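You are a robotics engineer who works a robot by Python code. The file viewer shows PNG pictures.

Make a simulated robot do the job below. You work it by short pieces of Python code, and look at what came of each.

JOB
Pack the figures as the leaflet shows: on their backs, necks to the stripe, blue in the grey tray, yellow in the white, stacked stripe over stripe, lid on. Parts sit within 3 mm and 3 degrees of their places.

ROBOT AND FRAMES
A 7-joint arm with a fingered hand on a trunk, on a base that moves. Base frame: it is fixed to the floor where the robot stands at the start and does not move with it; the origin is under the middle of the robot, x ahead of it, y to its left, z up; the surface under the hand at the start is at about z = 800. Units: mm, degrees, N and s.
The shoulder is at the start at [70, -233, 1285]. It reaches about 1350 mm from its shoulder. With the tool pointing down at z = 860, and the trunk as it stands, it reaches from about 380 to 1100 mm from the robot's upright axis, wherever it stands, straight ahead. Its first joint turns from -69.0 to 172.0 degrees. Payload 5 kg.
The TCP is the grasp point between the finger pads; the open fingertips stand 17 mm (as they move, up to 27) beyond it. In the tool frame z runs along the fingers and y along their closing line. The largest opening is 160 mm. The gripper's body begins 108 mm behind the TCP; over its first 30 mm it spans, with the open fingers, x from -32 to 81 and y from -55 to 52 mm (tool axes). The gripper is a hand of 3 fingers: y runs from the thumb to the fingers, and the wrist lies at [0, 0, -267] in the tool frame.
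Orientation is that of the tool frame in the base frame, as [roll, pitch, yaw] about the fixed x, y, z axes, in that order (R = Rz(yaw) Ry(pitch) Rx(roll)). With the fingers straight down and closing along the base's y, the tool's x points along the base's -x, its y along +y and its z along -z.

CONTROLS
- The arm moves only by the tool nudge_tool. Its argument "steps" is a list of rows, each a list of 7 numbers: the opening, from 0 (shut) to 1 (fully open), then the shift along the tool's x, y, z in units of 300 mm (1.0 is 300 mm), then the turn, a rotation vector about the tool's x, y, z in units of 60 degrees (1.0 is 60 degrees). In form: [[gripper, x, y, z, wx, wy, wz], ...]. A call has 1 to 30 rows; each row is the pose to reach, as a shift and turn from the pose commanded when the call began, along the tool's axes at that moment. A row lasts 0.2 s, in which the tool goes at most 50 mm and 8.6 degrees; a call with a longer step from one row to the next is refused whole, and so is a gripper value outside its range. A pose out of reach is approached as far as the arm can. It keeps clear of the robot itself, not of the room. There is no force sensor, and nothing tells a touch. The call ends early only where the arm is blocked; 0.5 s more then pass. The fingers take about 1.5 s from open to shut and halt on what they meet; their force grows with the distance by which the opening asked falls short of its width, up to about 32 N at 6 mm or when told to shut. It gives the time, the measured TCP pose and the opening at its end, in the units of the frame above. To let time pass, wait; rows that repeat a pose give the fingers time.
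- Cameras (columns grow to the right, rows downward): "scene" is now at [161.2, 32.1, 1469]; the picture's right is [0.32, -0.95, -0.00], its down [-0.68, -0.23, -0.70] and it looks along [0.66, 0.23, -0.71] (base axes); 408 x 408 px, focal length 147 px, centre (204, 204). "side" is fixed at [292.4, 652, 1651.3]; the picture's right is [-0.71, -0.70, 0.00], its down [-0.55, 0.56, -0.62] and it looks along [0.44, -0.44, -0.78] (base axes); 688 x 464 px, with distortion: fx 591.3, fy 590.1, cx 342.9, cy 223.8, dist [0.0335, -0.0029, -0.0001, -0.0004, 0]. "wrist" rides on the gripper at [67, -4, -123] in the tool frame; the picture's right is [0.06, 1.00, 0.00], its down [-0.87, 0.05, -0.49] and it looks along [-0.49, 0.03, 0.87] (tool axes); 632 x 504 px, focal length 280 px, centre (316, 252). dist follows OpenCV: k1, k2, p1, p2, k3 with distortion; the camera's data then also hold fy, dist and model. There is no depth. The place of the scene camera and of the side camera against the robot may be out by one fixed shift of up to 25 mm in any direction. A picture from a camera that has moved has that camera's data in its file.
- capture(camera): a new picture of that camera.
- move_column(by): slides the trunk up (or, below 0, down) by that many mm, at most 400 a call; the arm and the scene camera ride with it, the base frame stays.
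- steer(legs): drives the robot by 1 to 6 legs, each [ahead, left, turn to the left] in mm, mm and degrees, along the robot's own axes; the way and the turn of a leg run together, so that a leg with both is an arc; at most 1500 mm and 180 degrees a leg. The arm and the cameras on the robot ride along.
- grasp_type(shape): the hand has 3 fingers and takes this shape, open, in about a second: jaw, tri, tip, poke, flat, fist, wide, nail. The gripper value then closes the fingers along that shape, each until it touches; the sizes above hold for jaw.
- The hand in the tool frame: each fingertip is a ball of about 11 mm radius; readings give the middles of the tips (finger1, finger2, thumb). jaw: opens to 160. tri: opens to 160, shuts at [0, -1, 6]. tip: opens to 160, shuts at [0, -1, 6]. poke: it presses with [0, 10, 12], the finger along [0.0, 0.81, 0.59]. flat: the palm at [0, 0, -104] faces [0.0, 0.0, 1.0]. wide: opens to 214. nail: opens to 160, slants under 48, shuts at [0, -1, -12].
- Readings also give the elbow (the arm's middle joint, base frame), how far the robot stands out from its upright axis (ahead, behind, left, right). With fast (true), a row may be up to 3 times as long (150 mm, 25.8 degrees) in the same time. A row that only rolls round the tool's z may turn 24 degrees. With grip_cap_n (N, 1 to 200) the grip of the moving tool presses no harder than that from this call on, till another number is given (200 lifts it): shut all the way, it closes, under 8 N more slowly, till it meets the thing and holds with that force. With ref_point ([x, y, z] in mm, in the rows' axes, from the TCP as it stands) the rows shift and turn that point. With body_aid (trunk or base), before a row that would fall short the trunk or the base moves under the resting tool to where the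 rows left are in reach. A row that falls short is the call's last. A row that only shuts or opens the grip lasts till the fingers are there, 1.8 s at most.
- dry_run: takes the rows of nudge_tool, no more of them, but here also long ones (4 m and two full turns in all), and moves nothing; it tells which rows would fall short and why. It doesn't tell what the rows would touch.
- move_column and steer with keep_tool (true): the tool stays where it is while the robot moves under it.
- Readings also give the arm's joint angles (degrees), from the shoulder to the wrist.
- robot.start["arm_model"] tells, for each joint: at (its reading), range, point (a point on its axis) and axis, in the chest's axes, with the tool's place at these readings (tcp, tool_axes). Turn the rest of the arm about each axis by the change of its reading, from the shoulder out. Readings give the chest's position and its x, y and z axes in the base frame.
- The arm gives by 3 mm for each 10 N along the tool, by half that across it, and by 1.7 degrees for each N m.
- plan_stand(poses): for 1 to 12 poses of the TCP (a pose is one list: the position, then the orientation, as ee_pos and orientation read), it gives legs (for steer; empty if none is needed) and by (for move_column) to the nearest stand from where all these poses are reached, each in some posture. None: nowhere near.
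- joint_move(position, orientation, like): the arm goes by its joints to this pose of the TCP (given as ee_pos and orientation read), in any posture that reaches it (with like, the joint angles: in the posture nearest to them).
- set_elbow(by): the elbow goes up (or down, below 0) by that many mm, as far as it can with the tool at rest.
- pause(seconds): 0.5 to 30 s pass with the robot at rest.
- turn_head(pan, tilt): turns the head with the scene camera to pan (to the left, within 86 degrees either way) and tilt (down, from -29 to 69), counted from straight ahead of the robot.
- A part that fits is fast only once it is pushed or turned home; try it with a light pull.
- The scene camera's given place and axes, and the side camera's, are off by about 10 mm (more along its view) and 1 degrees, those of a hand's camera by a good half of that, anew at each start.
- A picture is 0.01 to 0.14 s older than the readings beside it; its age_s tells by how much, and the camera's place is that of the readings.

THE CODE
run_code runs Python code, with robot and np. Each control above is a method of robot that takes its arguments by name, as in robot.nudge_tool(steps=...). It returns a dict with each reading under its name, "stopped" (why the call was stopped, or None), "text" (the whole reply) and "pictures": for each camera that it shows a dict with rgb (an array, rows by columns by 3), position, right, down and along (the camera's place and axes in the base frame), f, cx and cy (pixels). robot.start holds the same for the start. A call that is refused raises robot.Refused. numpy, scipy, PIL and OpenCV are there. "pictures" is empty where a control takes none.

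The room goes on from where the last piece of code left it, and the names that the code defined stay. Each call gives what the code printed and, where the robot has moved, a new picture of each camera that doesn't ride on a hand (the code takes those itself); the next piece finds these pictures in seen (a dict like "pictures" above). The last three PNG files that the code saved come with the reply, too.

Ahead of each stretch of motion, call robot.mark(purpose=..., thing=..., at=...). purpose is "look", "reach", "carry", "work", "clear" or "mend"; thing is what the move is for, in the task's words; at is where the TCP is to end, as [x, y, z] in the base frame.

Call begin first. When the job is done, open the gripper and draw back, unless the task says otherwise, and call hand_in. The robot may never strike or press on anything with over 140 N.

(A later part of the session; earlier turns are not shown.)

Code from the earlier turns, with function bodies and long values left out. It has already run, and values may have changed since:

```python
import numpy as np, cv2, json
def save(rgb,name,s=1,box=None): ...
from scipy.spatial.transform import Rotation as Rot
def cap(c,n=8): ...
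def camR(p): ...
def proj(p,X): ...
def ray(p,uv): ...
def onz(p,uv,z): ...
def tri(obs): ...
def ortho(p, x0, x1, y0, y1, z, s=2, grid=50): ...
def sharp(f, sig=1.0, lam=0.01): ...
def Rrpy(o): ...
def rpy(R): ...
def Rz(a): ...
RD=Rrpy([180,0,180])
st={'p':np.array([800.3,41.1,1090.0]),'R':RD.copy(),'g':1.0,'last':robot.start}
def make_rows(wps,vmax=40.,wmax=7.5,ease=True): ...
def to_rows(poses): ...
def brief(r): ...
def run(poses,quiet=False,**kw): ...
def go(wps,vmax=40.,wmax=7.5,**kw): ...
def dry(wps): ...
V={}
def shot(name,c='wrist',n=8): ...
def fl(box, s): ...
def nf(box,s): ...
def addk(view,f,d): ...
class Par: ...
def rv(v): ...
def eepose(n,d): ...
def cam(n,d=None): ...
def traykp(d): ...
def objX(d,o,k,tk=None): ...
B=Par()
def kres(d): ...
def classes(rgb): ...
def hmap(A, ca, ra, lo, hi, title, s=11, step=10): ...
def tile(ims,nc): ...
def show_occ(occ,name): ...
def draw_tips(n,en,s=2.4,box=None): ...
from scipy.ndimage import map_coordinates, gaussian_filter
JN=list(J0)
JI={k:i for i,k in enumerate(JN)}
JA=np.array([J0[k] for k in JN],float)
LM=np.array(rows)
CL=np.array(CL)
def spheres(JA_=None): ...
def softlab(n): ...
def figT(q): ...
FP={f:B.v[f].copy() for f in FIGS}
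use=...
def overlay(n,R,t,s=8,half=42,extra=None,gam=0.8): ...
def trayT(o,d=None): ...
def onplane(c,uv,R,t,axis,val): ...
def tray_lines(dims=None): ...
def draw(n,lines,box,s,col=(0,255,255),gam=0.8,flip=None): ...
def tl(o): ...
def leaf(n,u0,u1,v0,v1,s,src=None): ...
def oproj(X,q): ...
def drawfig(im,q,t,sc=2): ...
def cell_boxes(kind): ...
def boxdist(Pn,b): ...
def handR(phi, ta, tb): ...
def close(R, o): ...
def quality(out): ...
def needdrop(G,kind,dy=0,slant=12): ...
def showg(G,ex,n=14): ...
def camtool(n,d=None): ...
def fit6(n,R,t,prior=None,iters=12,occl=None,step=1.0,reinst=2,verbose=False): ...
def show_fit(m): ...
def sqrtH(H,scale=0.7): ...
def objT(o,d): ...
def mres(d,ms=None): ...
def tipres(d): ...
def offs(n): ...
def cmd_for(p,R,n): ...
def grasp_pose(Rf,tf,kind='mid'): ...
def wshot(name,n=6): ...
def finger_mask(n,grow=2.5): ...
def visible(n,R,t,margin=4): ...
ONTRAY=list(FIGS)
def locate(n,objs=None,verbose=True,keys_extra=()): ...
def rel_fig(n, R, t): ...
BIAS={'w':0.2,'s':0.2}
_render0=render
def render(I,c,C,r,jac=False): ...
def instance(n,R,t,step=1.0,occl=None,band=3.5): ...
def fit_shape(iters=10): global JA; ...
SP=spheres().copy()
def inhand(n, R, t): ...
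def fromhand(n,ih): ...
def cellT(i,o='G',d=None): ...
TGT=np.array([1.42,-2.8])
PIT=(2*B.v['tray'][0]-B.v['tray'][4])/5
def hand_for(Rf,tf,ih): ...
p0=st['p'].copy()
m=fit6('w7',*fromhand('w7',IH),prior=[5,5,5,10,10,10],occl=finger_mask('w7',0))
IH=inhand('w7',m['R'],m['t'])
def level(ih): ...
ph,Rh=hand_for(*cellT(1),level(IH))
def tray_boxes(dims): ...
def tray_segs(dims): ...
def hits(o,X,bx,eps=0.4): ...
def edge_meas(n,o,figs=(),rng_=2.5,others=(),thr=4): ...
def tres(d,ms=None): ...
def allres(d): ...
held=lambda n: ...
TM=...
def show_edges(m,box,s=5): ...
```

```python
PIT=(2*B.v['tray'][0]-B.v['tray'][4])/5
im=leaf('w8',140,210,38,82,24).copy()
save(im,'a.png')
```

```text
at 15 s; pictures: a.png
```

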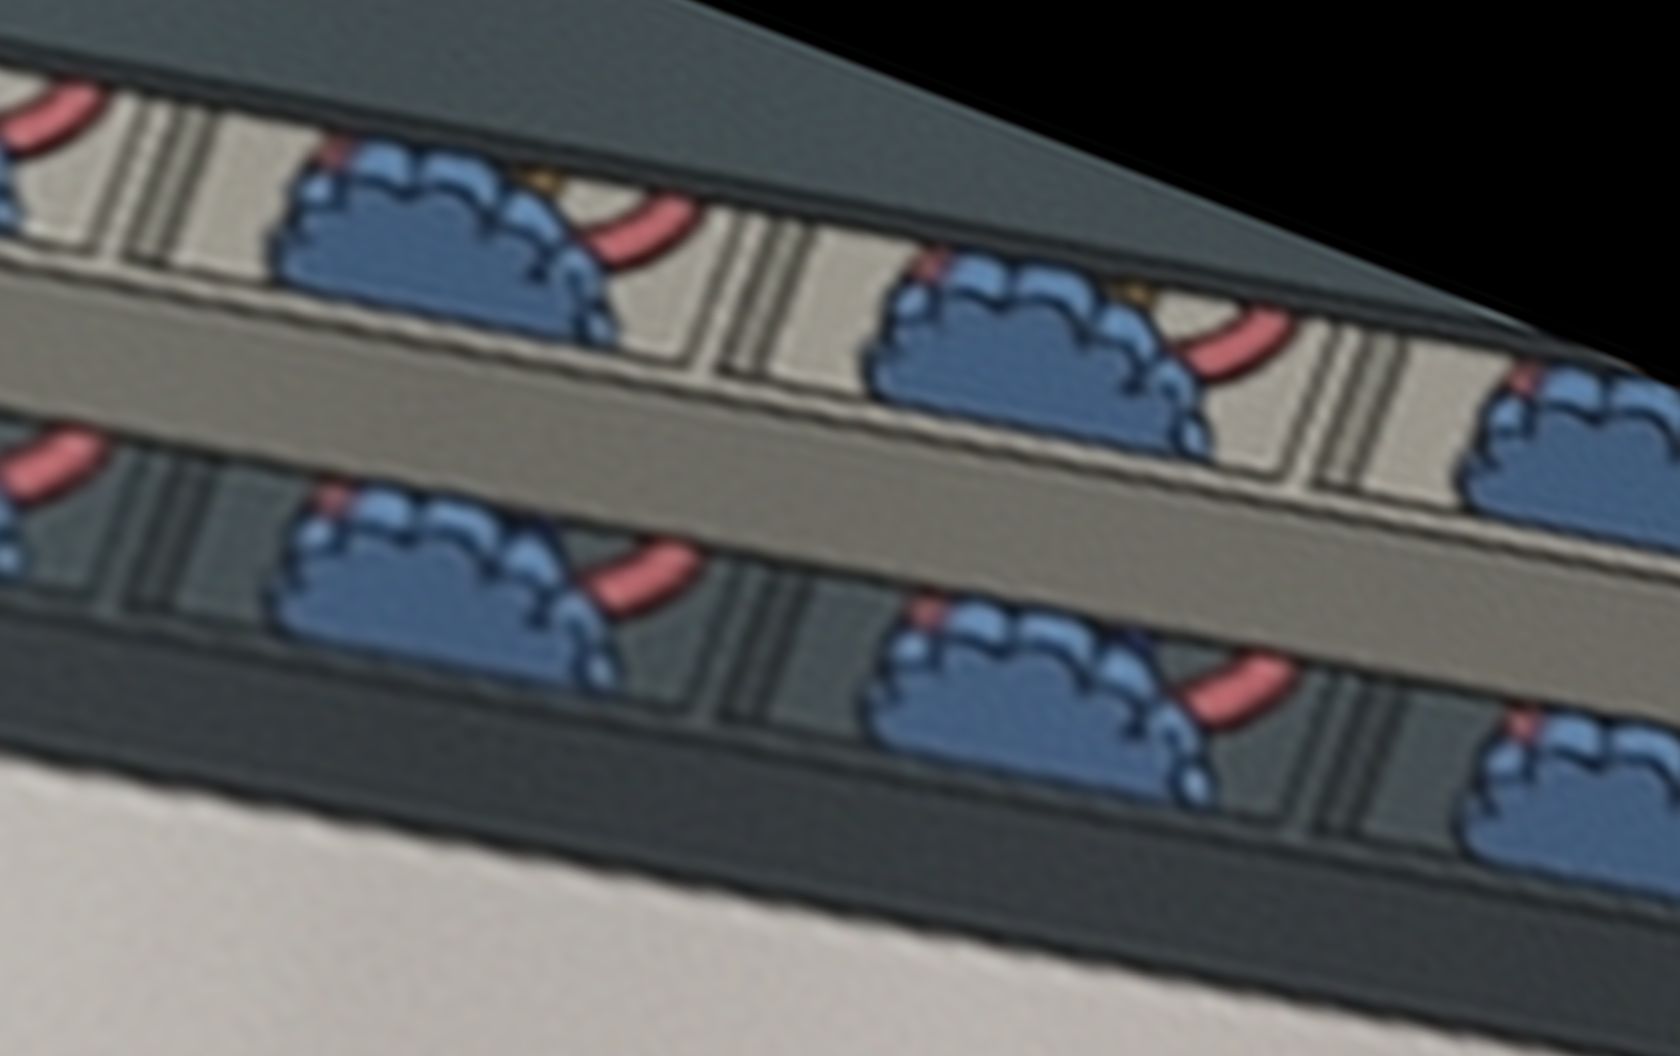

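```python
BL,e1=tri([(cam('s0'),(321.7,216)),(cam('w0'),(431,145.5)),(cam('w1'),fl((0,0),2.4)(771,747)),(cam('w8'),(541/2.5,864/2.5))])
BR,e2=tri([(cam('s0'),(459.8,104.5)),(cam('w0'),(117,130.8))]); TR,e3=tri([(cam('s0'),(249,62)),(cam('w1'),fl((0,0),2.4)(802,3))])
print(BL,e1,BR,e2,TR,e3)
BR[2]=BL[2]; eu=(BR-BL)/np.linalg.norm(BR-BL); ev=np.cross([0,0,1],eu)*0.5+np.array([0,0,np.sqrt(.75)])
a=leaf('w8',0,280,0,125,6); b=leaf('w0',0,280,0,125,6)
save(np.vstack([a,(a//2+b//2)]),'a.png')
# elliptical base: free z radius
for i in np.where(CL==2)[0]: LM[i,2,JI['br']*4+1]=LM[i,2,JI['br']*4]; LM[i,2,JI['br']*4]=0
JA[JI['br'],1]=JA[JI['br'],0]; JA0=JA.copy()
INS=[(f,instance(n,*figT(FP[f]),step=1.0 if n!='s0' else 0.8,occl=finger_mask(n,0) if n in('w4','w5') else None)) for n,fs in use.items() for f in fs if (n,f) not in(('w4','B5'),('w2','B5'))]
Z0=float(B.v['zf'][0]); off=fit_shape(8); SP=spheres().copy(); print(JA[JI['bc']],JA[JI['br']],(SP[:,:3]-SP[:,3:]).min(0),(SP[:,:3]+SP[:,3:]).max(0)); print([(k,(JA[JI[k],2]-JA[JI[k],3]).round(1)) for k in JN if k[0]=='r' or k=='hL'])
save(leaf('w8',140,210,38,82,24),'b.png')
```

```text
[783.7  196.74 806.67] [array([-0.1,  0.3]), array([-0.4, -0.1]), array([-0.4,  0.2]), array([-0.1,  0.7])] [ 791.43 -223.08  806.22] [array([-0.3,  0.1]), array([-0.6, -0.4])] [ 932.9   198.62 1066.49] [array([-0.1,  0.6]), array([-0.9,  1.5])]
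2946.3329862528317 {'w': np.float64(0.4479685786346254), 's': np.float64(-0.06533107704165646)}
[-24.5    0.01  -1.23   3.8 ] [13.15 11.97  0.    0.  ] [-28.3  -19.37 -17.03] [25.42 24.95 15.33]
[('hL', np.float64(-13.9)), ('r0', np.float64(-13.7)), ('r1', np.float64(-15.4)), ('r2', np.float64(-16.2)), ('r3', np.float64(-16.4)), ('r4', np.float64(-17.0)), ('r5', np.float64(-12.7)), ('r6', np.float64(-9.5)), ('r7', np.float64(-8.7)), ('r8', np.float64(-10.0))]
at 15 s; pictures: a.png, b.png
```

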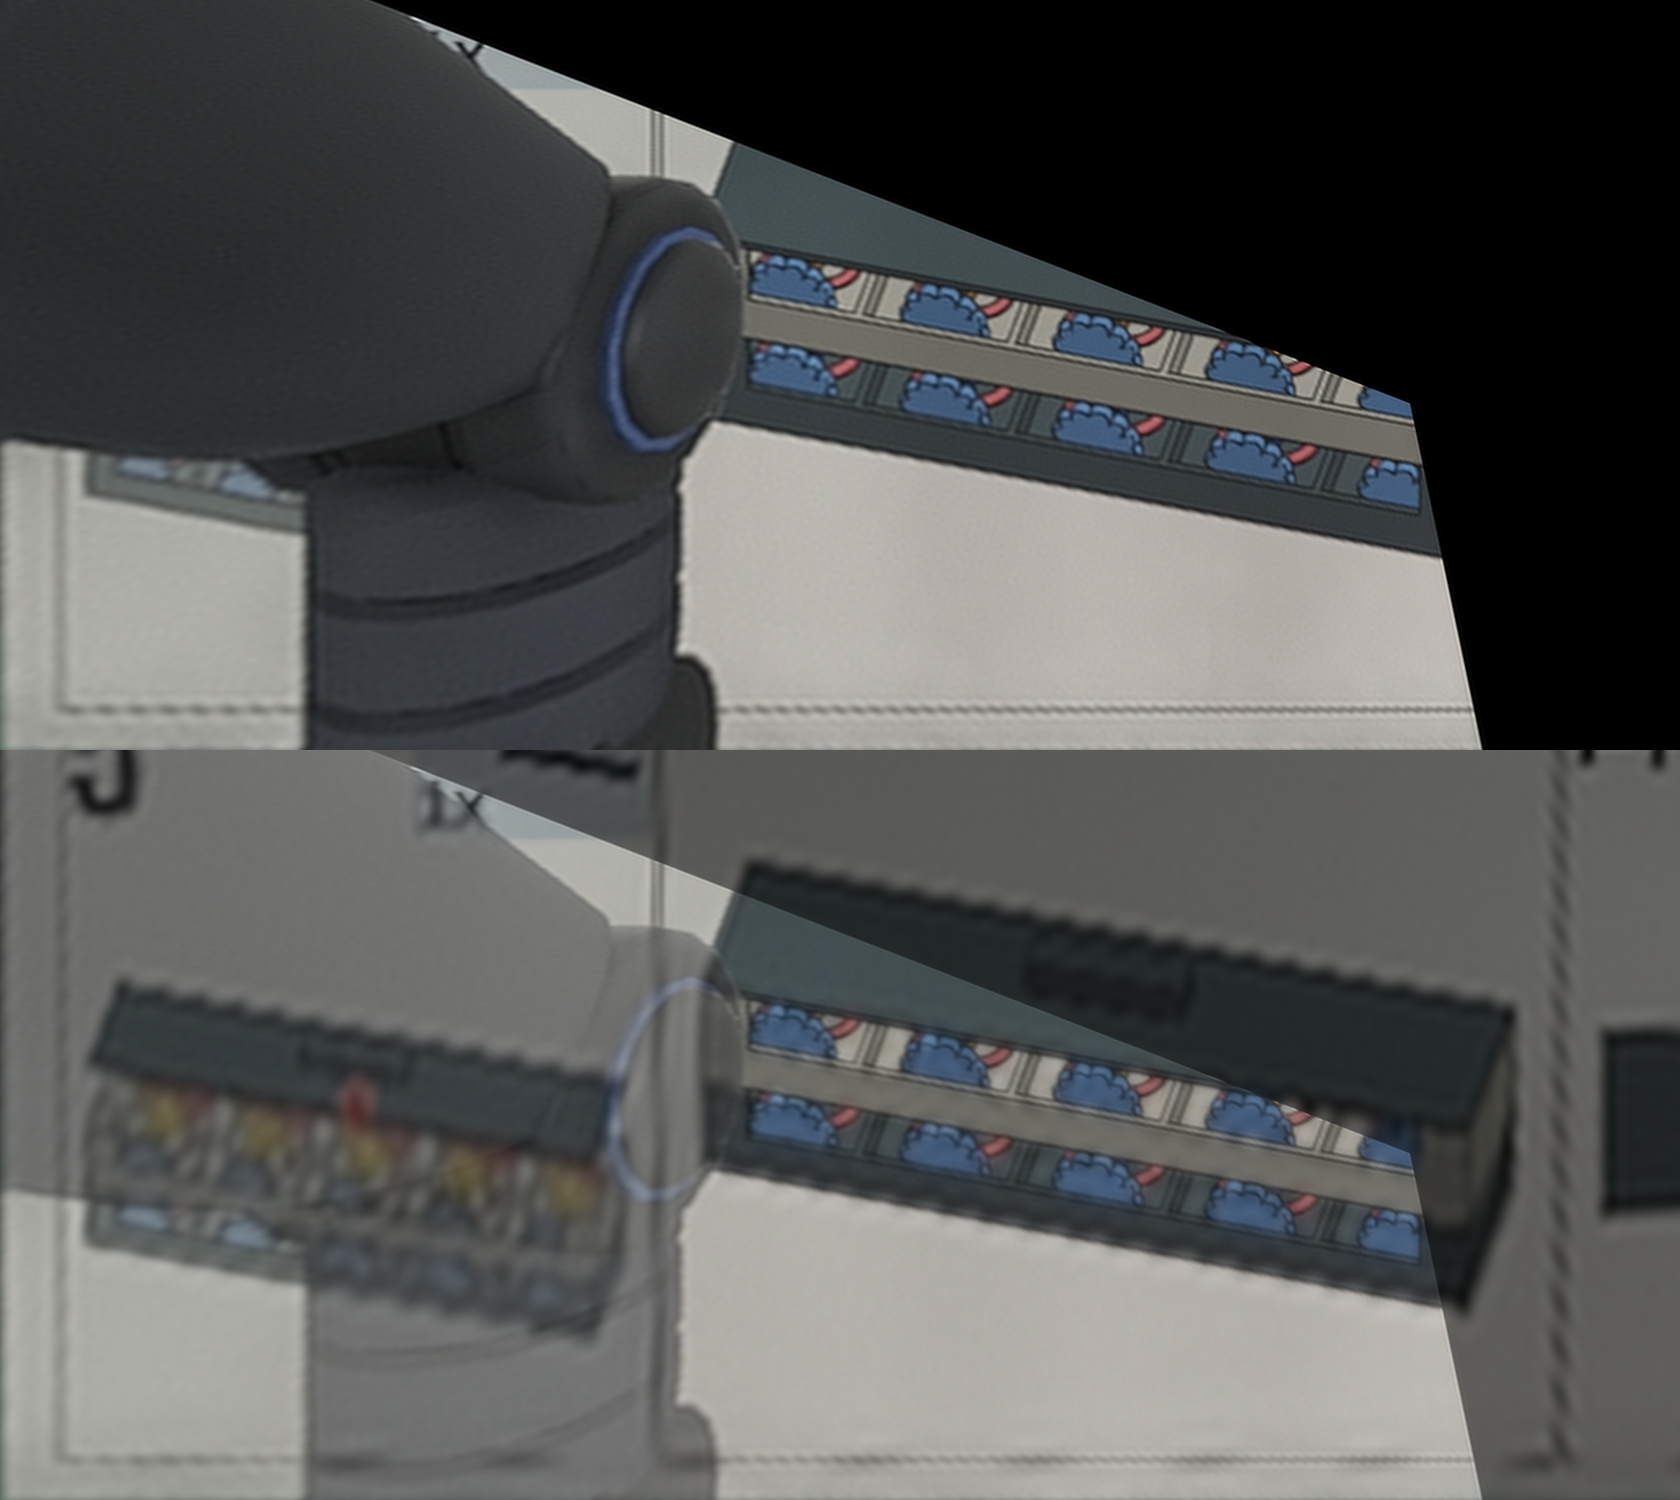

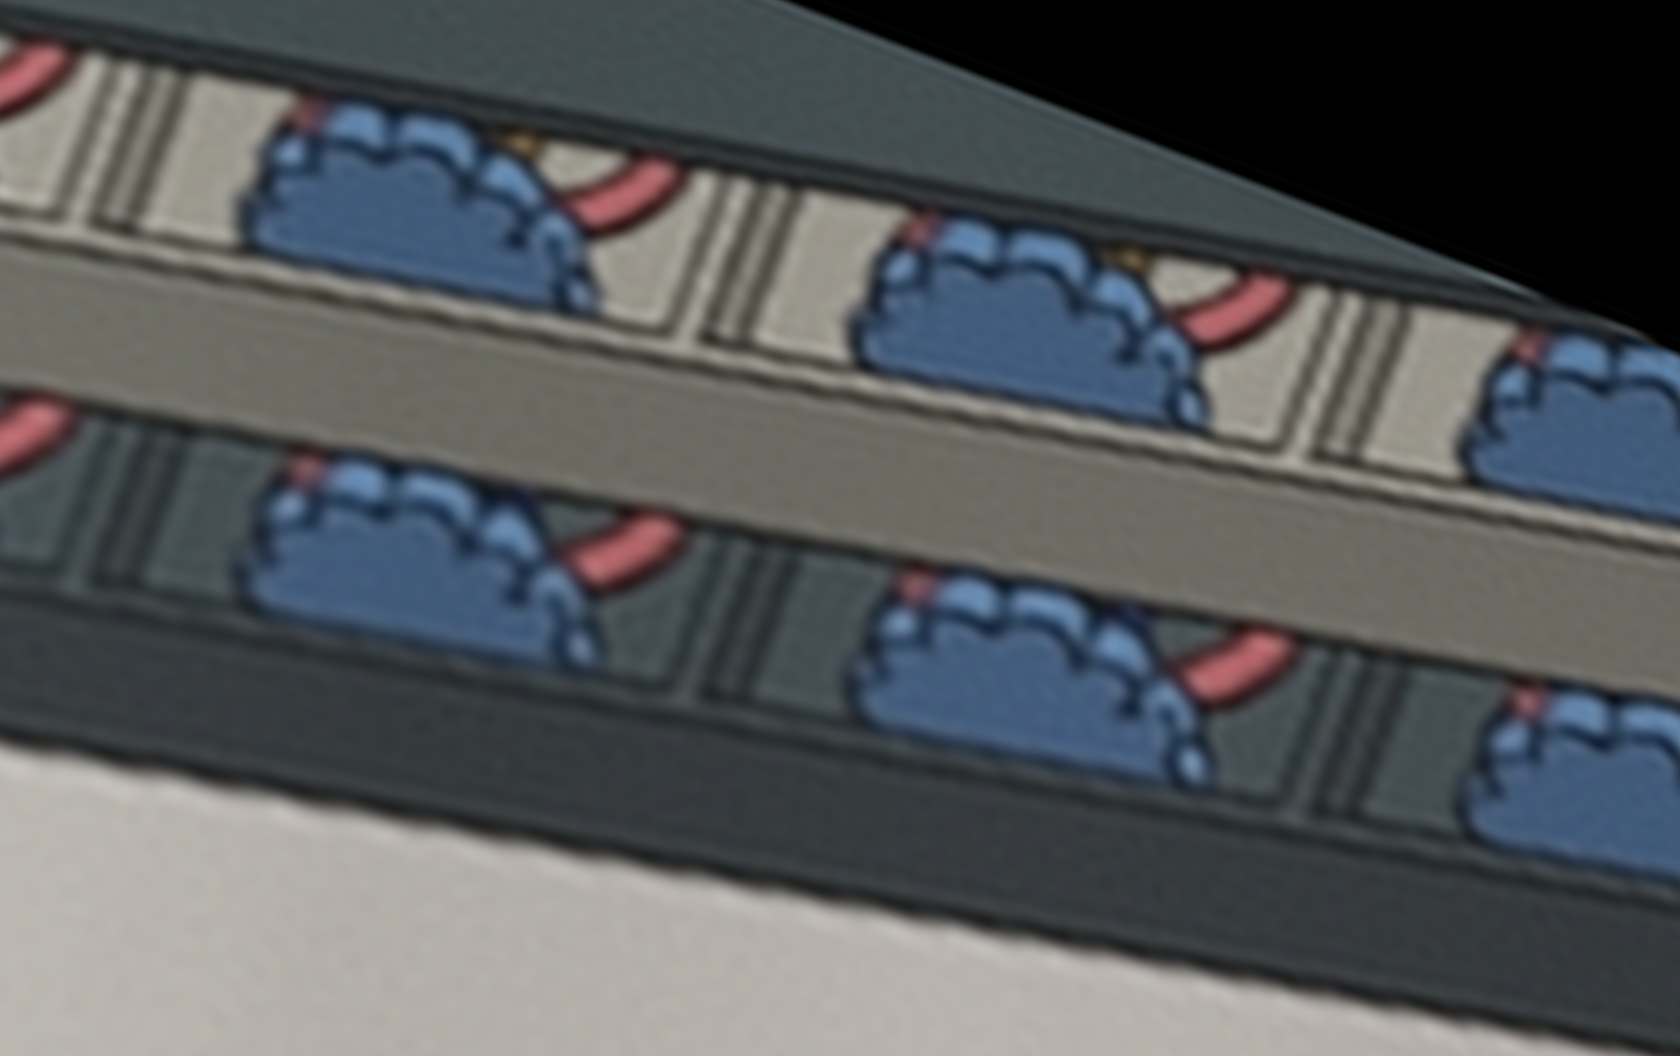

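```python
L,Wd,H,h,tw,a_,bl,bw,bh=B.v['tray']
qq=np.array([15,45,10.91,0,0.]); qq[3:]=np.array([992,392])-oproj([-Wd+tw,0,0],qq)[0]   # z=0 at the wall's top
base=leaf('w8',140,210,38,82,24)
def ortho_render(q,t,shape):
    S_=spheres(); C=S_[:,:3]+t; uv=oproj(C,q); az,el=np.radians(q[:2]); dep=(np.cos(az)*C[:,0]+np.sin(az)*C[:,1])*np.cos(el)-C[:,2]*np.sin(el)
    zb=np.full(shape,1e9); lab=np.zeros(shape,np.uint8); yy,xx=np.mgrid[:shape[0],:shape[1]]
    for (u,v),r,d,c in zip(uv,S_[:,3],dep,CL):
        R_=r*q[2]; sl=np.s_[max(0,int(v-R_)):max(0,int(v+R_)+2),max(0,int(u-R_)):max(0,int(u+R_)+2)]; d2=r*r-((xx[sl]-u)**2+(yy[sl]-v)**2)/q[2]**2
        z=np.where(d2>0,d-np.sqrt(np.maximum(d2,0)),1e9); k=z<zb[sl]; zb[sl][k]=z[k]; lab[sl][k]=c+1
    return lab
ims=[]
for t in([1.4,-2.8,1.6],[-2,-2.5,1.6],[1.4,-1.6,-2],[0,-2.2,0]):
    im=base.copy(); lab=ortho_render(qq,np.array(t),im.shape[:2])
    for k,col in enumerate([(255,255,0),(255,0,255),(0,255,0)]):
        cs,_=cv2.findContours((lab==k+1).astype(np.uint8),cv2.RETR_LIST,cv2.CHAIN_APPROX_NONE); cv2.drawContours(im,cs,-1,col,1)
    ims.append(im[60:520,660:1420])
save(tile(ims,2),'a.png')
```

```text
at 15 s; pictures: a.png
```

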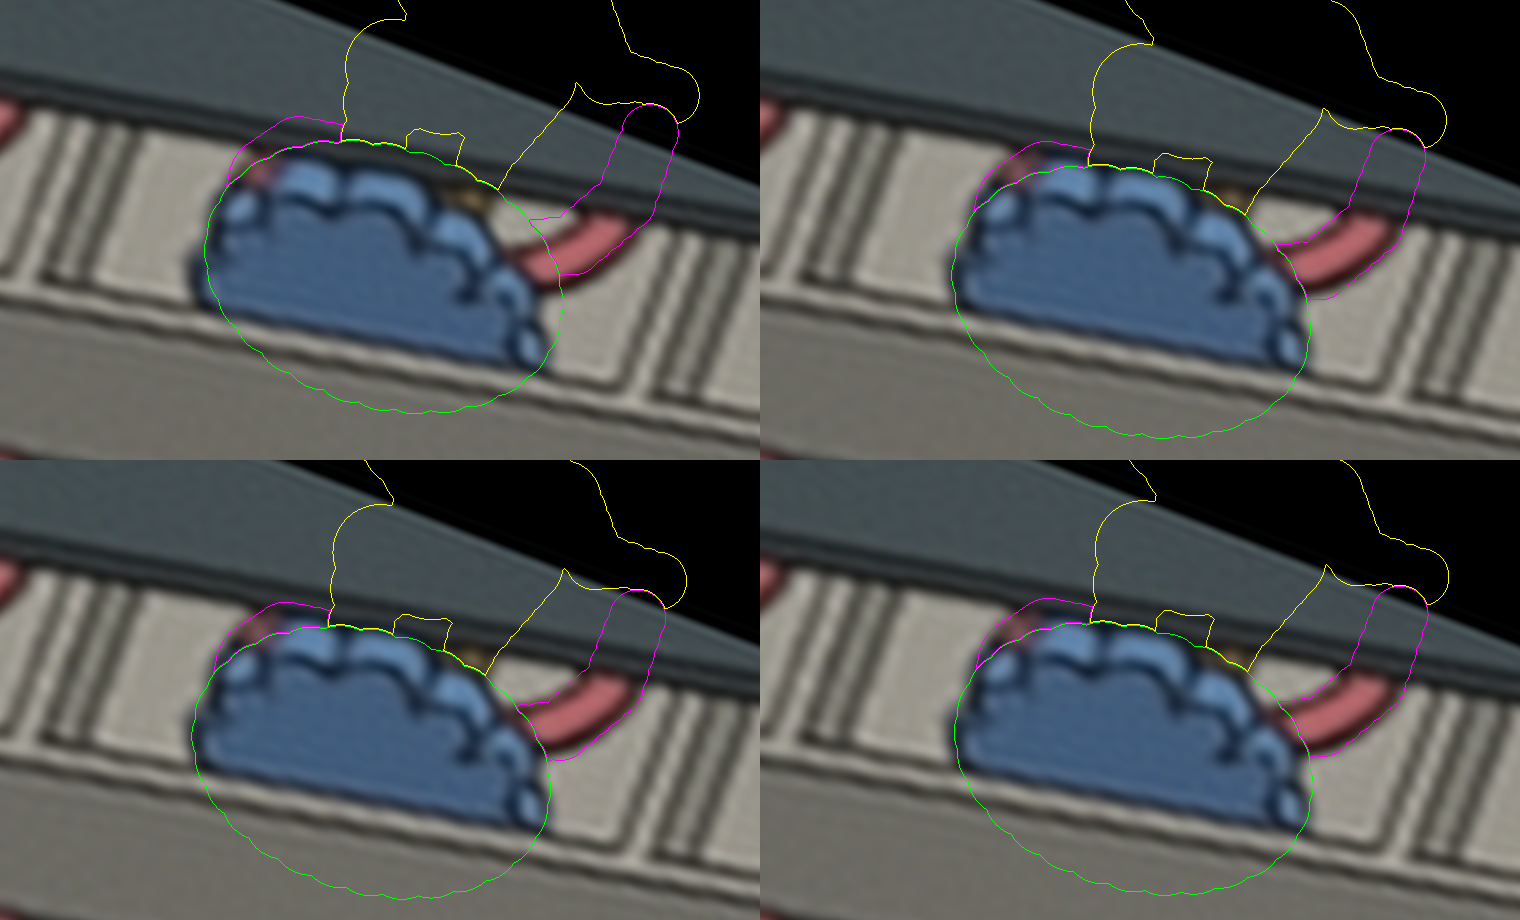

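```python
def feats(f):
    f=np.maximum(f.astype(np.float32),0)+12; l=np.log(f); return np.stack([(l[...,0]-l[...,1])*4,(l[...,2]-l[...,1])*4,l.mean(-1)*1.2],-1)
def gmm(X,K,seed=0):
    if len(X)>4000: X=X[np.random.default_rng(seed).choice(len(X),4000,replace=False)]
    K=max(1,min(K,len(X)//25)); cv2.setRNGSeed(1); _,lb,_=cv2.kmeans(X.astype(np.float32),K,None,(3,30,1e-3),2,cv2.KMEANS_PP_CENTERS); out=[]
    for k in range(K):
        Y=X[lb[:,0]==k]
        if len(Y)>5: Cv=np.cov(Y.T)+np.diag([.06,.06,.1])**2; out.append((len(Y)/len(X),Y.mean(0),np.linalg.inv(Cv),np.linalg.det(Cv)))
    return out
def gll(G,X):
    ll=[np.log(w)-.5*np.log(dt)-4*np.log1p(np.einsum('ni,ij,nj->n',X-m,P_,X-m)/5) for w,m,P_,dt in G]
    return np.logaddexp.reduce(ll,0)
def instance2(n,R,t,occl=None,band=3.0,er=1.0,boxes=(),figs=()):
    c=cam(n); S_=spheres(); C=S_[:,:3]@R.T+t; uv=proj(c,C); sc=c['f']/((t-c['position'])@c['along']); p=V[n]
    lo=np.maximum(uv.min(0)-13*sc,1); hi=np.minimum(uv.max(0)+13*sc,np.array(p['rgb'].shape[1::-1])-1); stp=0.5
    U,Vv=np.meshgrid(np.arange(lo[0],hi[0],stp),np.arange(lo[1],hi[1],stp)); px=np.c_[U.ravel(),Vv.ravel()]
    src=p.setdefault('eg',sharp(p['rgbf'],0.7,0.03).astype(np.float32) if n[0]=='w' else p['rgbf'])
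    im=cv2.remap(src,(U-.5).astype(np.float32),(Vv-.5).astype(np.float32),cv2.INTER_CUBIC); F=feats(im).reshape(-1,3)
    _,Wt=_render0(dict(px=px,T=np.zeros((len(px),4)),sig=.05,w=np.ones(len(px))),c,C,S_[:,3]); Wt=Wt.reshape(U.shape+(3,))>.5
    ok=np.ones(len(px),bool) if occl is None else occl(px)>0
    D=ray(c,px); E=C-c['position']; tt=D@E.T; sdall=np.sqrt(np.maximum((E*E).sum(1)-tt*tt,0))-S_[:,3]; k=sdall.argmin(1); dep=tt[np.arange(len(k)),k]
    inside=sdall<0; dep=np.where(inside.any(1),np.where(inside,tt,1e9).min(1),dep); Xs=c['position']+D*dep[:,None]
    for R2,t2,bx in boxes: ok&=~hits(R2.T@(c['position']-t2),(Xs-t2)@R2,bx,-0.8)
    for Rf,tf in figs:
        E2=SP[:,:3]@Rf.T+tf-c['position']; t2=D@E2.T; ok&=(np.sqrt(np.maximum((E2*E2).sum(1)-t2*t2,0))-SP[:,3]).min(1)>1.2
    ok=ok.reshape(U.shape); k_=1/(sc/stp); dout=cv2.distanceTransform((~Wt.any(-1)).astype(np.uint8),cv2.DIST_L2,5)*k_
    Gs=[]
    for k in range(3):
        din=cv2.distanceTransform(Wt[...,k].astype(np.uint8),cv2.DIST_L2,5)*k_; X=F[((din>er)&ok).ravel()]; Gs.append(gmm(X,3) if len(X)>40 else None)
    Gs.append(gmm(F[((dout>er+.6)&(dout<7)&ok).ravel()],8))
    ll=np.stack([gll(G,F) if G else np.full(len(F),-50.) for G in Gs],1); pr=np.exp(ll-ll.max(1,keepdims=True)); pr/=pr.sum(1,keepdims=True); pr=pr.reshape(U.shape+(4,))
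    T=np.stack([gaussian_filter(pr[...,k],1.0) for k in range(3)]+[np.zeros(U.shape)],-1); sel=((dout<band)&ok); sub=np.zeros_like(sel); sub[::2,::2]=True; sel=(sel&sub).ravel()
    return dict(n='x',px=px[sel],T=T.reshape(-1,4)[sel],sig=.36/sc,w=np.ones(sel.sum()),dbg=(im,pr,ok))
BIAS['x']=0.3
def fit6b(n,R,t,prior,ers=(1.6,1.0,1.0),**kw):
    c=cam(n); S_=spheres(); R0,t0=R.copy(),t.copy(); pw=1/np.array(prior,float)**2
    for ro,er in enumerate(ers):
        I=instance2(n,R,t,finger_mask(n,0.5) if n[0]=='w' else None,er=er,band=4.5 if ro==0 else 2.5,**kw); sig0=I['sig']
        for it in range(12):
            I['sig']=sig0*(2.5 if (ro==0 and it<5) else 1)
            rel=S_[:,:3]@R.T; res,dres,g,ks=render(I,c,rel+t,S_[:,3],True); Jm=0
            for k in range(3): Jm=Jm+dres[:,:,k,None]*np.c_[g[:,k,:3],np.radians(1)*np.cross(rel[ks[:,k]],g[:,k,:3])][:,None,:]
            Jm=Jm.reshape(-1,6); H=Jm.T@Jm; d0=np.r_[t-t0,np.degrees(Rot.from_matrix(R@R0.T).as_rotvec())]
            dx=-np.linalg.solve(H+np.diag(pw)+np.eye(6)*.05,Jm.T@res.ravel()+pw*d0); t=t+dx[:3]; R=rv(dx[3:])@R
            if np.abs(dx).max()<0.01 and not(ro==0 and it<6): break
    cost=(res**2).sum()
    return dict(R=R,t=t,H=H,cost=cost,rel=cost/max(I['T'].sum(),1),n=n,Rc=camR(c),pc=c['position'].copy(),dbg=I['dbg'])
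def dbgim(m,size=600):
    im,pr,ok=m['dbg']; a=(pr[...,:3]@np.array([[255,255,0],[255,60,60],[60,160,255]])); a[~ok]=a[~ok]*.3+70
    return cv2.resize(a[::-1,::-1].astype(np.uint8),(size,size))
for n in['w5','w6','w7','w8']:
    R,t=fromhand(n,IH) if n!='w5' else objT('B1',B.v)
    m=fit6b(n,R,t,[5,5,2,3,3,10]); print(n,show_fit(m),rel_fig(n,m['R'],m['t']))
save(np.hstack([overlay('w8',m['R'],m['t'],s=12,half=42)[:600,:600],dbgim(m)]),'a.png')
```

```text
w5 t [664.88 371.86 822.48] rpy [ 1.07 -1.37 -9.4 ] sd [0.04 0.1  0.21 0.36 0.32 0.21] rel 0.076 (array([-1.37,  3.  ,  8.88]), array([ 1.46,  1.06, 90.47]))
w6 t [665.61 372.1  822.28] rpy [ 0.39 -0.88 -7.9 ] sd [0.04 0.13 0.25 0.37 0.34 0.22] rel 0.075 (array([-2.45,  0.4 ,  6.15]), array([ 0.85,  0.44, 88.98]))
w7 t [669.21 367.54 882.04] rpy [-1.29  0.16 -7.45] sd [0.04 0.13 0.26 0.39 0.35 0.22] rel 0.044 (array([-2.49, -0.74,  8.33]), array([-0.1 , -1.19, 88.56]))
w8 t [698.41  53.28 865.6 ] rpy [-0.71 -0.35  0.46] sd [0.04 0.13 0.26 0.39 0.35 0.22] rel 0.075 (array([-2.41, -0.3 ,  7.53]), array([ 0.33, -0.79, 88.33]))
at 15 s; pictures: a.png
```

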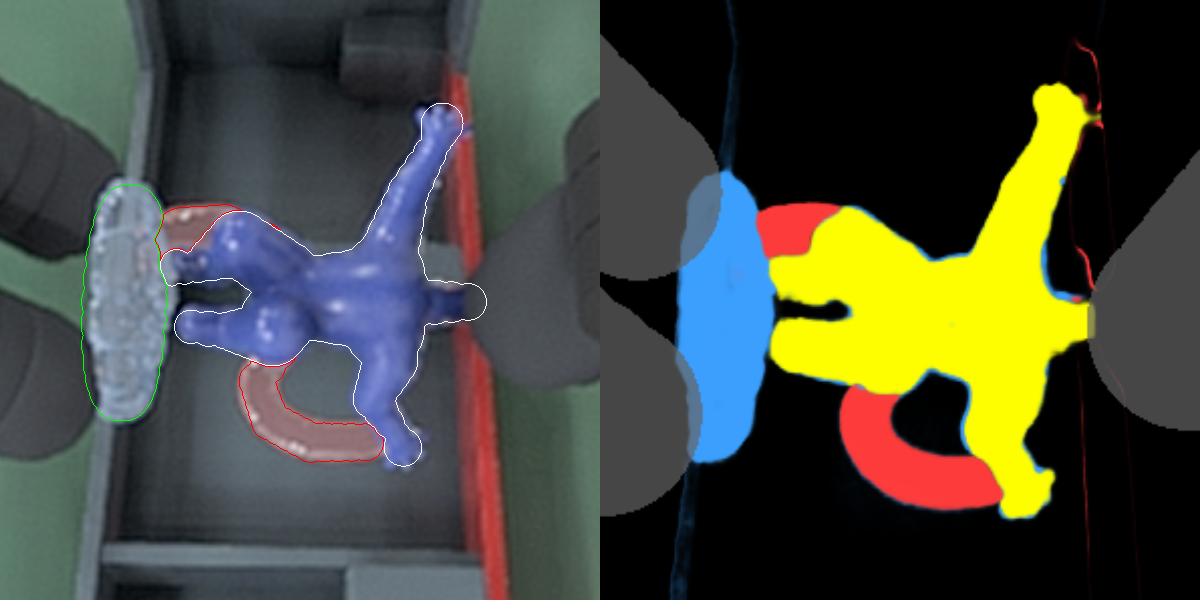

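```python
def fit6b(n,R,t,prior,ers=(1.6,1.0,1.0),**kw):
    c=cam(n); S_=spheres(); R0,t0=R.copy(),t.copy(); pw=1/np.r_[np.array(prior,float),.5,.5,.5]**2; b=np.full(3,0.8)
    for ro,er in enumerate(ers):
        I=instance2(n,R,t,finger_mask(n,0.5) if n[0]=='w' else None,er=er,band=4.5 if ro==0 else 2.5,**kw); sig0=I['sig']; mmpx=sig0/.36
        for it in range(12):
            I['sig']=sig0*(2.5 if (ro==0 and it<5) else 1)
            rel=S_[:,:3]@R.T; res,dres,g,ks=_render0(I,c,rel+t,S_[:,3]+b[CL]*mmpx,True); Jm=0
            for k in range(3): Jm=Jm+dres[:,:,k,None]*np.c_[g[:,k,:3],np.radians(1)*np.cross(rel[ks[:,k]],g[:,k,:3]),-mmpx*np.ones((len(g),1))*np.eye(3)[k]][:,None,:]
            Jm=Jm.reshape(-1,9); H=Jm.T@Jm; d0=np.r_[t-t0,np.degrees(Rot.from_matrix(R@R0.T).as_rotvec()),b-.8]
            dx=-np.linalg.solve(H+np.diag(pw)+np.eye(9)*.05,Jm.T@res.ravel()+pw*d0); t=t+dx[:3]; R=rv(dx[3:6])@R
            if not(ro==0 and it<5): b=b+dx[6:]
            if np.abs(dx).max()<0.01 and not(ro==0 and it<6): break
    cost=(res**2).sum(); Hs=H[:6,:6]-H[:6,6:]@np.linalg.solve(H[6:,6:]+np.eye(3)*4,H[6:,:6])
    return dict(R=R,t=t,H=Hs,cost=cost,rel=cost/max(I['T'].sum(),1),n=n,Rc=camR(c),pc=c['position'].copy(),dbg=I['dbg'],b=b)
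for n in['w5','w6','w7','w8']:
    R,t=fromhand(n,IH) if n!='w5' else objT('B1',B.v)
    m=fit6b(n,R,t,[5,5,2,3,3,10]); print(n,show_fit(m),m['b'],rel_fig(n,m['R'],m['t']))
    if n!='w8':
        m_=fit6(n,R,t,prior=[5,5,2,3,3,10],occl=finger_mask(n,0)); print('   old',show_fit(m_),rel_fig(n,m_['R'],m_['t']))
print(B.v['B1'],B.v['zf'])
```

```text
w5 t [664.93 373.39 819.28] rpy [ 0.18  1.08 -8.28] sd [0.04 0.14 0.29 0.38 0.41 0.24] rel 0.032 [1.44 1.67 1.14] (array([-1.59,  1.38, 12.07]), array([-1.  ,  0.16, 89.35]))
   old t [664.88 373.56 819.19] rpy [-0.02  0.88 -8.62] sd [0.04 0.11 0.23 0.4  0.35 0.21] rel 0.031 (array([-1.48,  1.17, 12.17]), array([-0.8 , -0.03, 89.68]))
w6 t [665.78 373.73 818.97] rpy [-0.37  1.61 -6.67] sd [0.05 0.15 0.31 0.4  0.43 0.25] rel 0.030 [1.36 1.75 0.97] (array([-2.78, -1.28,  9.34]), array([-1.62, -0.4 , 87.75]))
   old t [665.67 373.83 818.98] rpy [-0.38  1.46 -7.1 ] sd [0.04 0.13 0.26 0.41 0.36 0.22] rel 0.046 (array([-2.63, -1.39,  9.34]), array([-1.47, -0.39, 88.18]))
w7 t [669.3  368.24 880.62] rpy [-1.59  1.21 -6.91] sd [0.05 0.15 0.31 0.4  0.43 0.25] rel 0.032 [0.57 1.16 0.85] (array([-2.68, -1.5 ,  9.68]), array([-1.12, -1.53, 88.01]))
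   old t [669.27 368.28 880.78] rpy [-1.17  1.52 -6.91] sd [0.04 0.13 0.26 0.42 0.36 0.23] rel 0.076 (array([-2.7 , -1.47,  9.51]), array([-1.45, -1.12, 88.02]))
w8 t [698.46  54.81 862.45] rpy [-2.02  1.61  1.27] sd [0.04 0.16 0.31 0.41 0.44 0.25] rel 0.043 [1.32 1.12 0.39] (array([-2.83, -2.07, 10.53]), array([-1.56, -2.17, 87.52]))
[664.9  373.35  -9.14] [819.47]
at 15 s; pictures: none, as the robot has not moved
```

```python
TGT=np.array([-0.3,-2.2])
def ih_from(o,yaw,pitch=0,roll=0):  # TCP at o in figure frame, hand heading yaw
    Re=Rz(yaw)@RD; return Re.T, Re.T@(-np.array(o,float))
IH=ih_from([-2.7,-1.5,9.7],88.4)
def walltop(o): return B.v[o][2]+B.v['tray'][3]
def place_pose(i,o,ih,clear=17.4,dxy=(0,0),dyaw=0):
    Rf,tf=cellT(i,o); tf=tf+Rf@np.r_[dxy,0]; ph,Rh=hand_for(Rz(dyaw)@Rf,tf,ih); ph[2]=walltop(o)+clear; return ph,Rh
ph,Rh=place_pose(1,'G',IH); pc,Rc=cmd_for(ph,Rh,'w8'); print(ph,pc)
robot.mark(purpose='carry',thing='blue figure',at=ph.round(1).tolist())
r=go([(pc+[0,0,14],Rc,None,16),(pc,Rc,None,8)])
PLACED={}
def tray_locate(n,o,figs=(),others=()):
    for rg in(3,1.5):
        m=edge_meas(n,o,figs,rng_=rg,others=others); B.fit(lambda d:tres(d,[m]),keys=['e_'+n],loss='cauchy')
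    rs=tres(B.v,[m])/m['w']; print('edges',len(rs),'med',np.median(np.abs(rs)).round(2),'e',B.v['e_'+n]); return m
def in_cell(i,o,R,t):
    Rt,tt=trayT(o); l=Rt.T@(t-tt)-[0,(2-i)*PIT,B.v['tray'][3]]; return l.round(2),rpy(Rt.T@R).round(2)
p=wshot('w9'); TM.append(tray_locate('w9','G',held('w9')))
print('held fig in cell',in_cell(1,'G',*fromhand('w9',IH)),'tcp above wall',eepose('w9',B.v)[0][2]-walltop('G'))
m=fit6b('w9',*fromhand('w9',IH),[5,5,.5,2,2,10]); print(show_fit(m),rel_fig('w9',m['R'],m['t']),in_cell(1,'G',m['R'],m['t']))
save(draw('w9',tl('G'),(170,100,470,360),5,flip=False,gam=.7),'a.png')
```

```text
[694.35  52.89 842.15] [694.81  52.21 840.69]
{'t': 16.4, 'ee_pos': [694.8, 53.9, 841.8], 'orientation': [179.9, -0.1, -90.7], 'width': 50.0, 'fingertips': [[15.5, 33.2, 5.9], [-15.1, 35.0, 5.8], [-0.3, -36.0, 4.3]], 'joint angles': [106.5, 10.3, -123.0, 103.8, -57.6, 9.0, 2.0], 'stopped': None}
err [-0.01  1.69  1.11] [-0.01  0.06 -0.28]
edges 210 med 0.24 e [-0.05  0.13  0.35  0.03  0.    0.01]
held fig in cell (array([ 0.61, -0.39,  7.8 ]), array([ 0.03,  0.  , -0.17])) tcp above wall 17.504215228153043
t [697.78  56.14 832.52] rpy [-1.69  1.54  1.43] sd [0.04 0.15 0.31 0.4  0.43 0.25] rel 0.034 (array([-2.86, -1.65,  9.61]), array([-1.47, -1.78, 87.86])) (array([ 0.49, -0.51,  7.78]), array([-1.69,  1.54,  0.36]))
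at 16 s; pictures: scene, side, a.png
```

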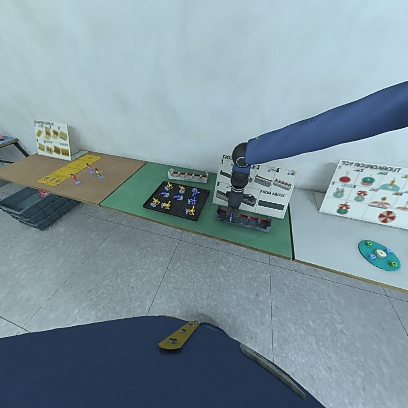

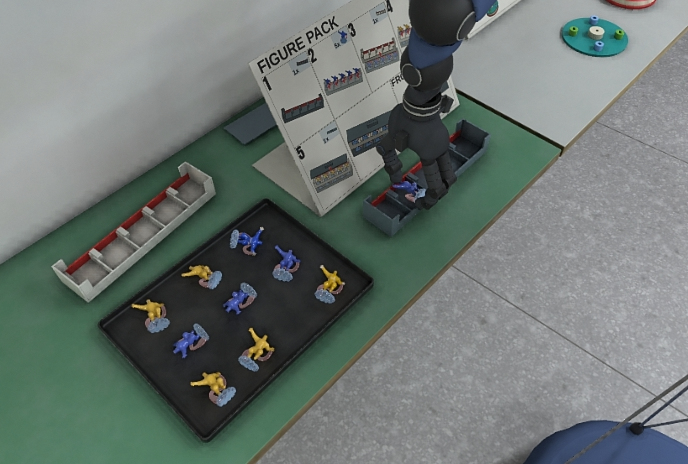

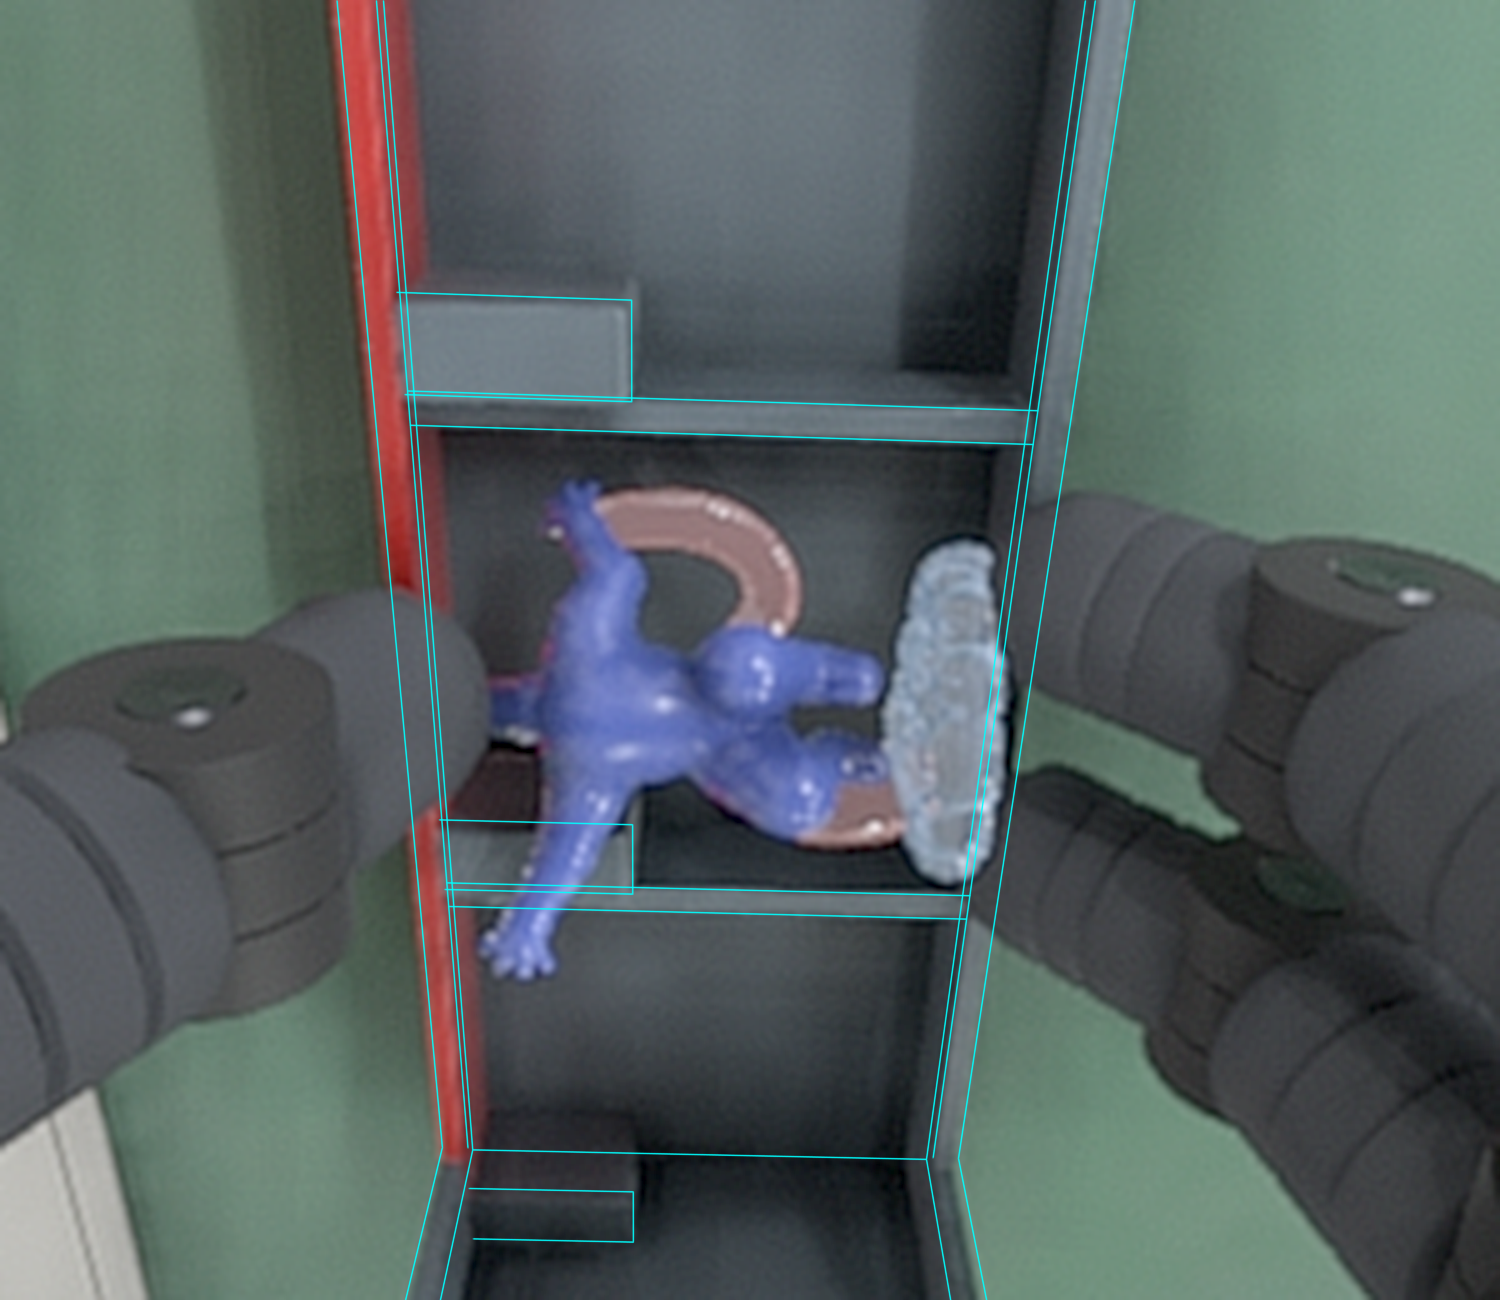

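```python
pc,Rc=cmd_for(ph,Rh,'w9'); print(pc-st['p'])
r=run([(pc,Rc,st['g'])])
p=wshot('w10',4); TM.append(tray_locate('w10','G',held('w10')))
l,a=in_cell(1,'G',*fromhand('w10',IH)); print(l,a,'tcp above wall',eepose('w10',B.v)[0][2]-walltop('G'))
if np.abs(l[:2]-TGT).max()<0.9:
    robot.mark(purpose='clear',thing='blue figure',at=(ph+[0,0,45]).round(1).tolist())
    r=run([(st['p'].copy(),st['R'].copy(),0.40)])
    p=wshot('w11',6); Rf,tf=cellT(1,'G'); TM.append(tray_locate('w11','G',[(Rf,tf)]))
    def tb(o): R,t=trayT(o); return [(R,t,tray_boxes(B.v['tray']))]
    m=fit6b('w11',Rf,tf,[5,5,3,3,3,10],boxes=tb('G')); print(show_fit(m),in_cell(1,'G',m['R'],m['t']))
    save(np.hstack([overlay('w11',m['R'],m['t'],s=14,half=45)[:750,:750],dbgim(m,750)]),'a.png')
```

```text
[-0.87 -1.82 -0.1 ]
{'t': 16.9, 'ee_pos': [694.4, 51.8, 842.6], 'orientation': [179.8, 0.0, -90.1], 'width': 50.0, 'fingertips': [[14.8, 34.5, 6.1], [-15.1, 35.0, 5.8], [-0.3, -36.0, 4.3]], 'joint angles': [106.5, 10.6, -123.1, 104.0, -57.5, 8.9, 1.4], 'stopped': None}
err [0.46 1.41 2.02] [0.12 0.17 0.14]
edges 211 med 0.25 e [-0.1   0.96  0.    0.02  0.01 -0.03]
[ 0.07 -3.03  7.87] [0.05 0.08 0.36] tcp above wall 17.57498731333942
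{'t': 18.1, 'ee_pos': [694.4, 52.1, 842.6], 'orientation': [179.8, 0.0, -90.1], 'width': 64.2, 'fingertips': [[14.9, 41.6, 5.5], [-14.7, 41.6, 6.3], [0.0, -44.0, 4.0]], 'joint angles': [106.5, 10.5, -123.0, 104.0, -57.5, 8.9, 1.5], 'stopped': None}
err [0.46 1.71 2.02] [0.12 0.17 0.14]
edges 241 med 0.35 e [-0.21  0.61  0.24  0.56  0.01 -0.01]
t [695.86  53.42 824.64] rpy [0.83 0.96 2.87] sd [0.05 0.16 0.32 0.44 0.43 0.25] rel 0.031 (array([-1.48, -3.19, -0.11]), array([0.83, 0.96, 1.8 ]))
at 18 s; pictures: scene, side, a.png
```

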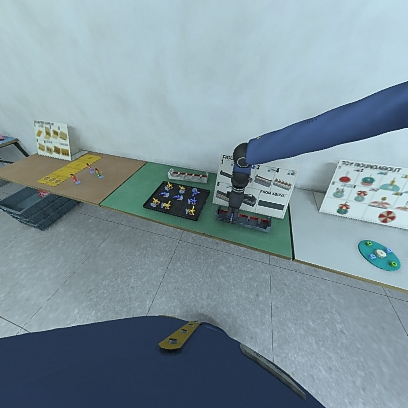

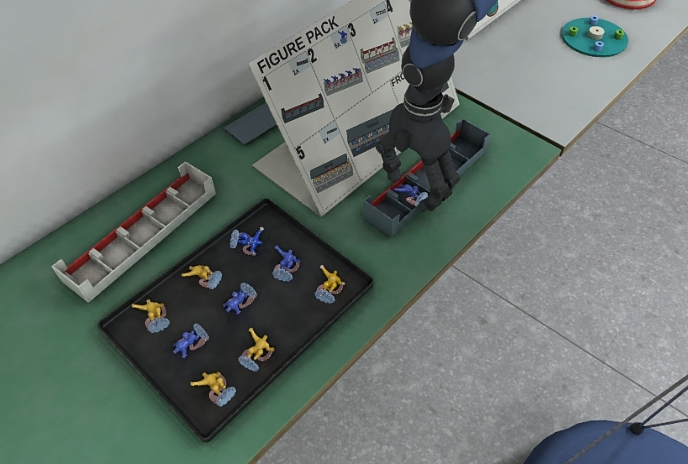

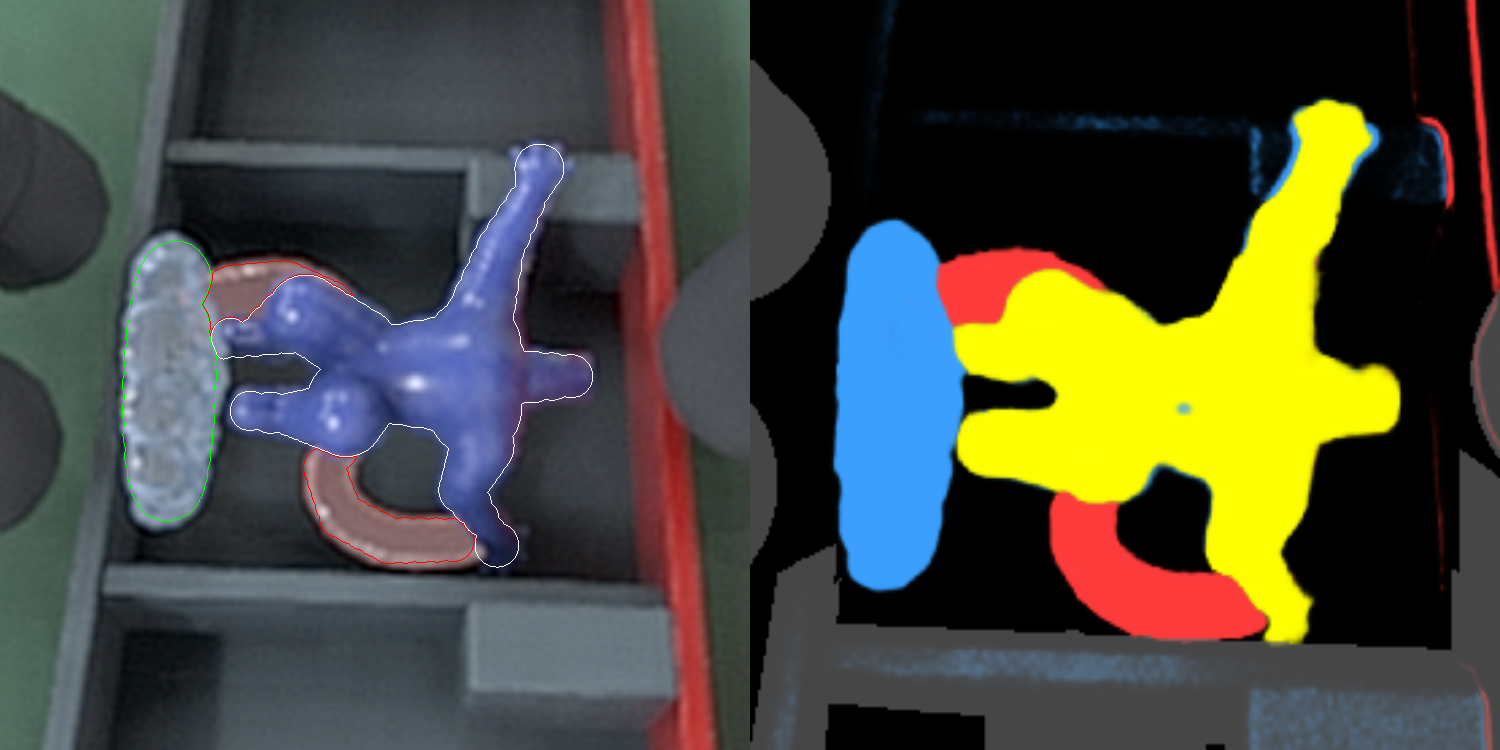

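```python
def rob(r,c=1.0): return np.sign(r)*c*np.sqrt(np.log1p((r/c)**2))
def tray_locate(n,o,figs=(),others=(),verbose=True,key=None,starts=None):
    best=None; key='e_'+n if key is None else key; v0=B.v[key].copy() if key[0]!='e' else np.zeros(6)
    for dx,dy in(starts or [(0,0),(0,1.2),(0,-1.2),(1.2,0),(-1.2,0)]):
        B.v[key]=v0.copy(); B.v[key][:2]+=[dx,dy]
        for rg in(2,1.5,1.2):
            m=edge_meas(n,o,figs,rng_=rg,others=others); B.fit(lambda d:rob(tres(d,[m]),.7)*.6,keys=[key])
        rs=tres(B.v,[m]); sc=(np.exp(-(rs/m['w']/.45)**2)*m['w']).sum()
        if best is None or sc>best[0]: best=(sc,m,B.v[key].copy(),np.median(np.abs(rs/m['w'])))
    B.v[key]=best[2]
    if verbose: print(n,'edges',len(best[1]['us']),'score %.0f med %.2f'%(best[0],best[3]),key,best[2],'tcp',eepose(n,B.v)[0] if n[0]=='w' else '')
    return best[1]
TM=[m for m in TM if m['n'] not in('w8','w9','w10','w11')]
for n in['w8','w9','w10']: TM.append(tray_locate(n,'G',held(n)))
TM.append(tray_locate('w11','G',[cellT(1,'G')]))
save(np.hstack([show_edges(TM[-1],(220,0,420,380),3.5),show_edges(TM[-2],(220,0,420,380),3.5)]),'a.png')
m=fit6b('w11',*cellT(1,'G'),[5,5,3,3,3,10],boxes=tb('G')); print(show_fit(m),in_cell(1,'G',m['R'],m['t']))
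```

```text
w8 edges 189 score 171 med 0.21 e_w8 [ 0.25  0.26  0.11 -0.   -0.   -0.  ] tcp [695.94  53.11 872.99]
w9 edges 196 score 160 med 0.21 e_w9 [-0.05  0.18  0.25  0.    0.    0.  ] tcp [695.22  54.76 842.15]
w10 edges 208 score 156 med 0.22 e_w10 [-0.12  0.97  0.03  0.01  0.   -0.02] tcp [694.73  52.05 842.35]
w11 edges 206 score 162 med 0.20 e_w11 [-0.17 -0.53 -0.19 -0.01  0.   -0.02] tcp [694.65  50.87 842.14]
t [695.9   52.16 824.1 ] rpy [0.39 1.09 2.88] sd [0.05 0.16 0.33 0.49 0.45 0.25] rel 0.030 (array([-1.47, -4.46, -0.64]), array([0.39, 1.09, 1.81]))
at 18 s; pictures: a.png
```

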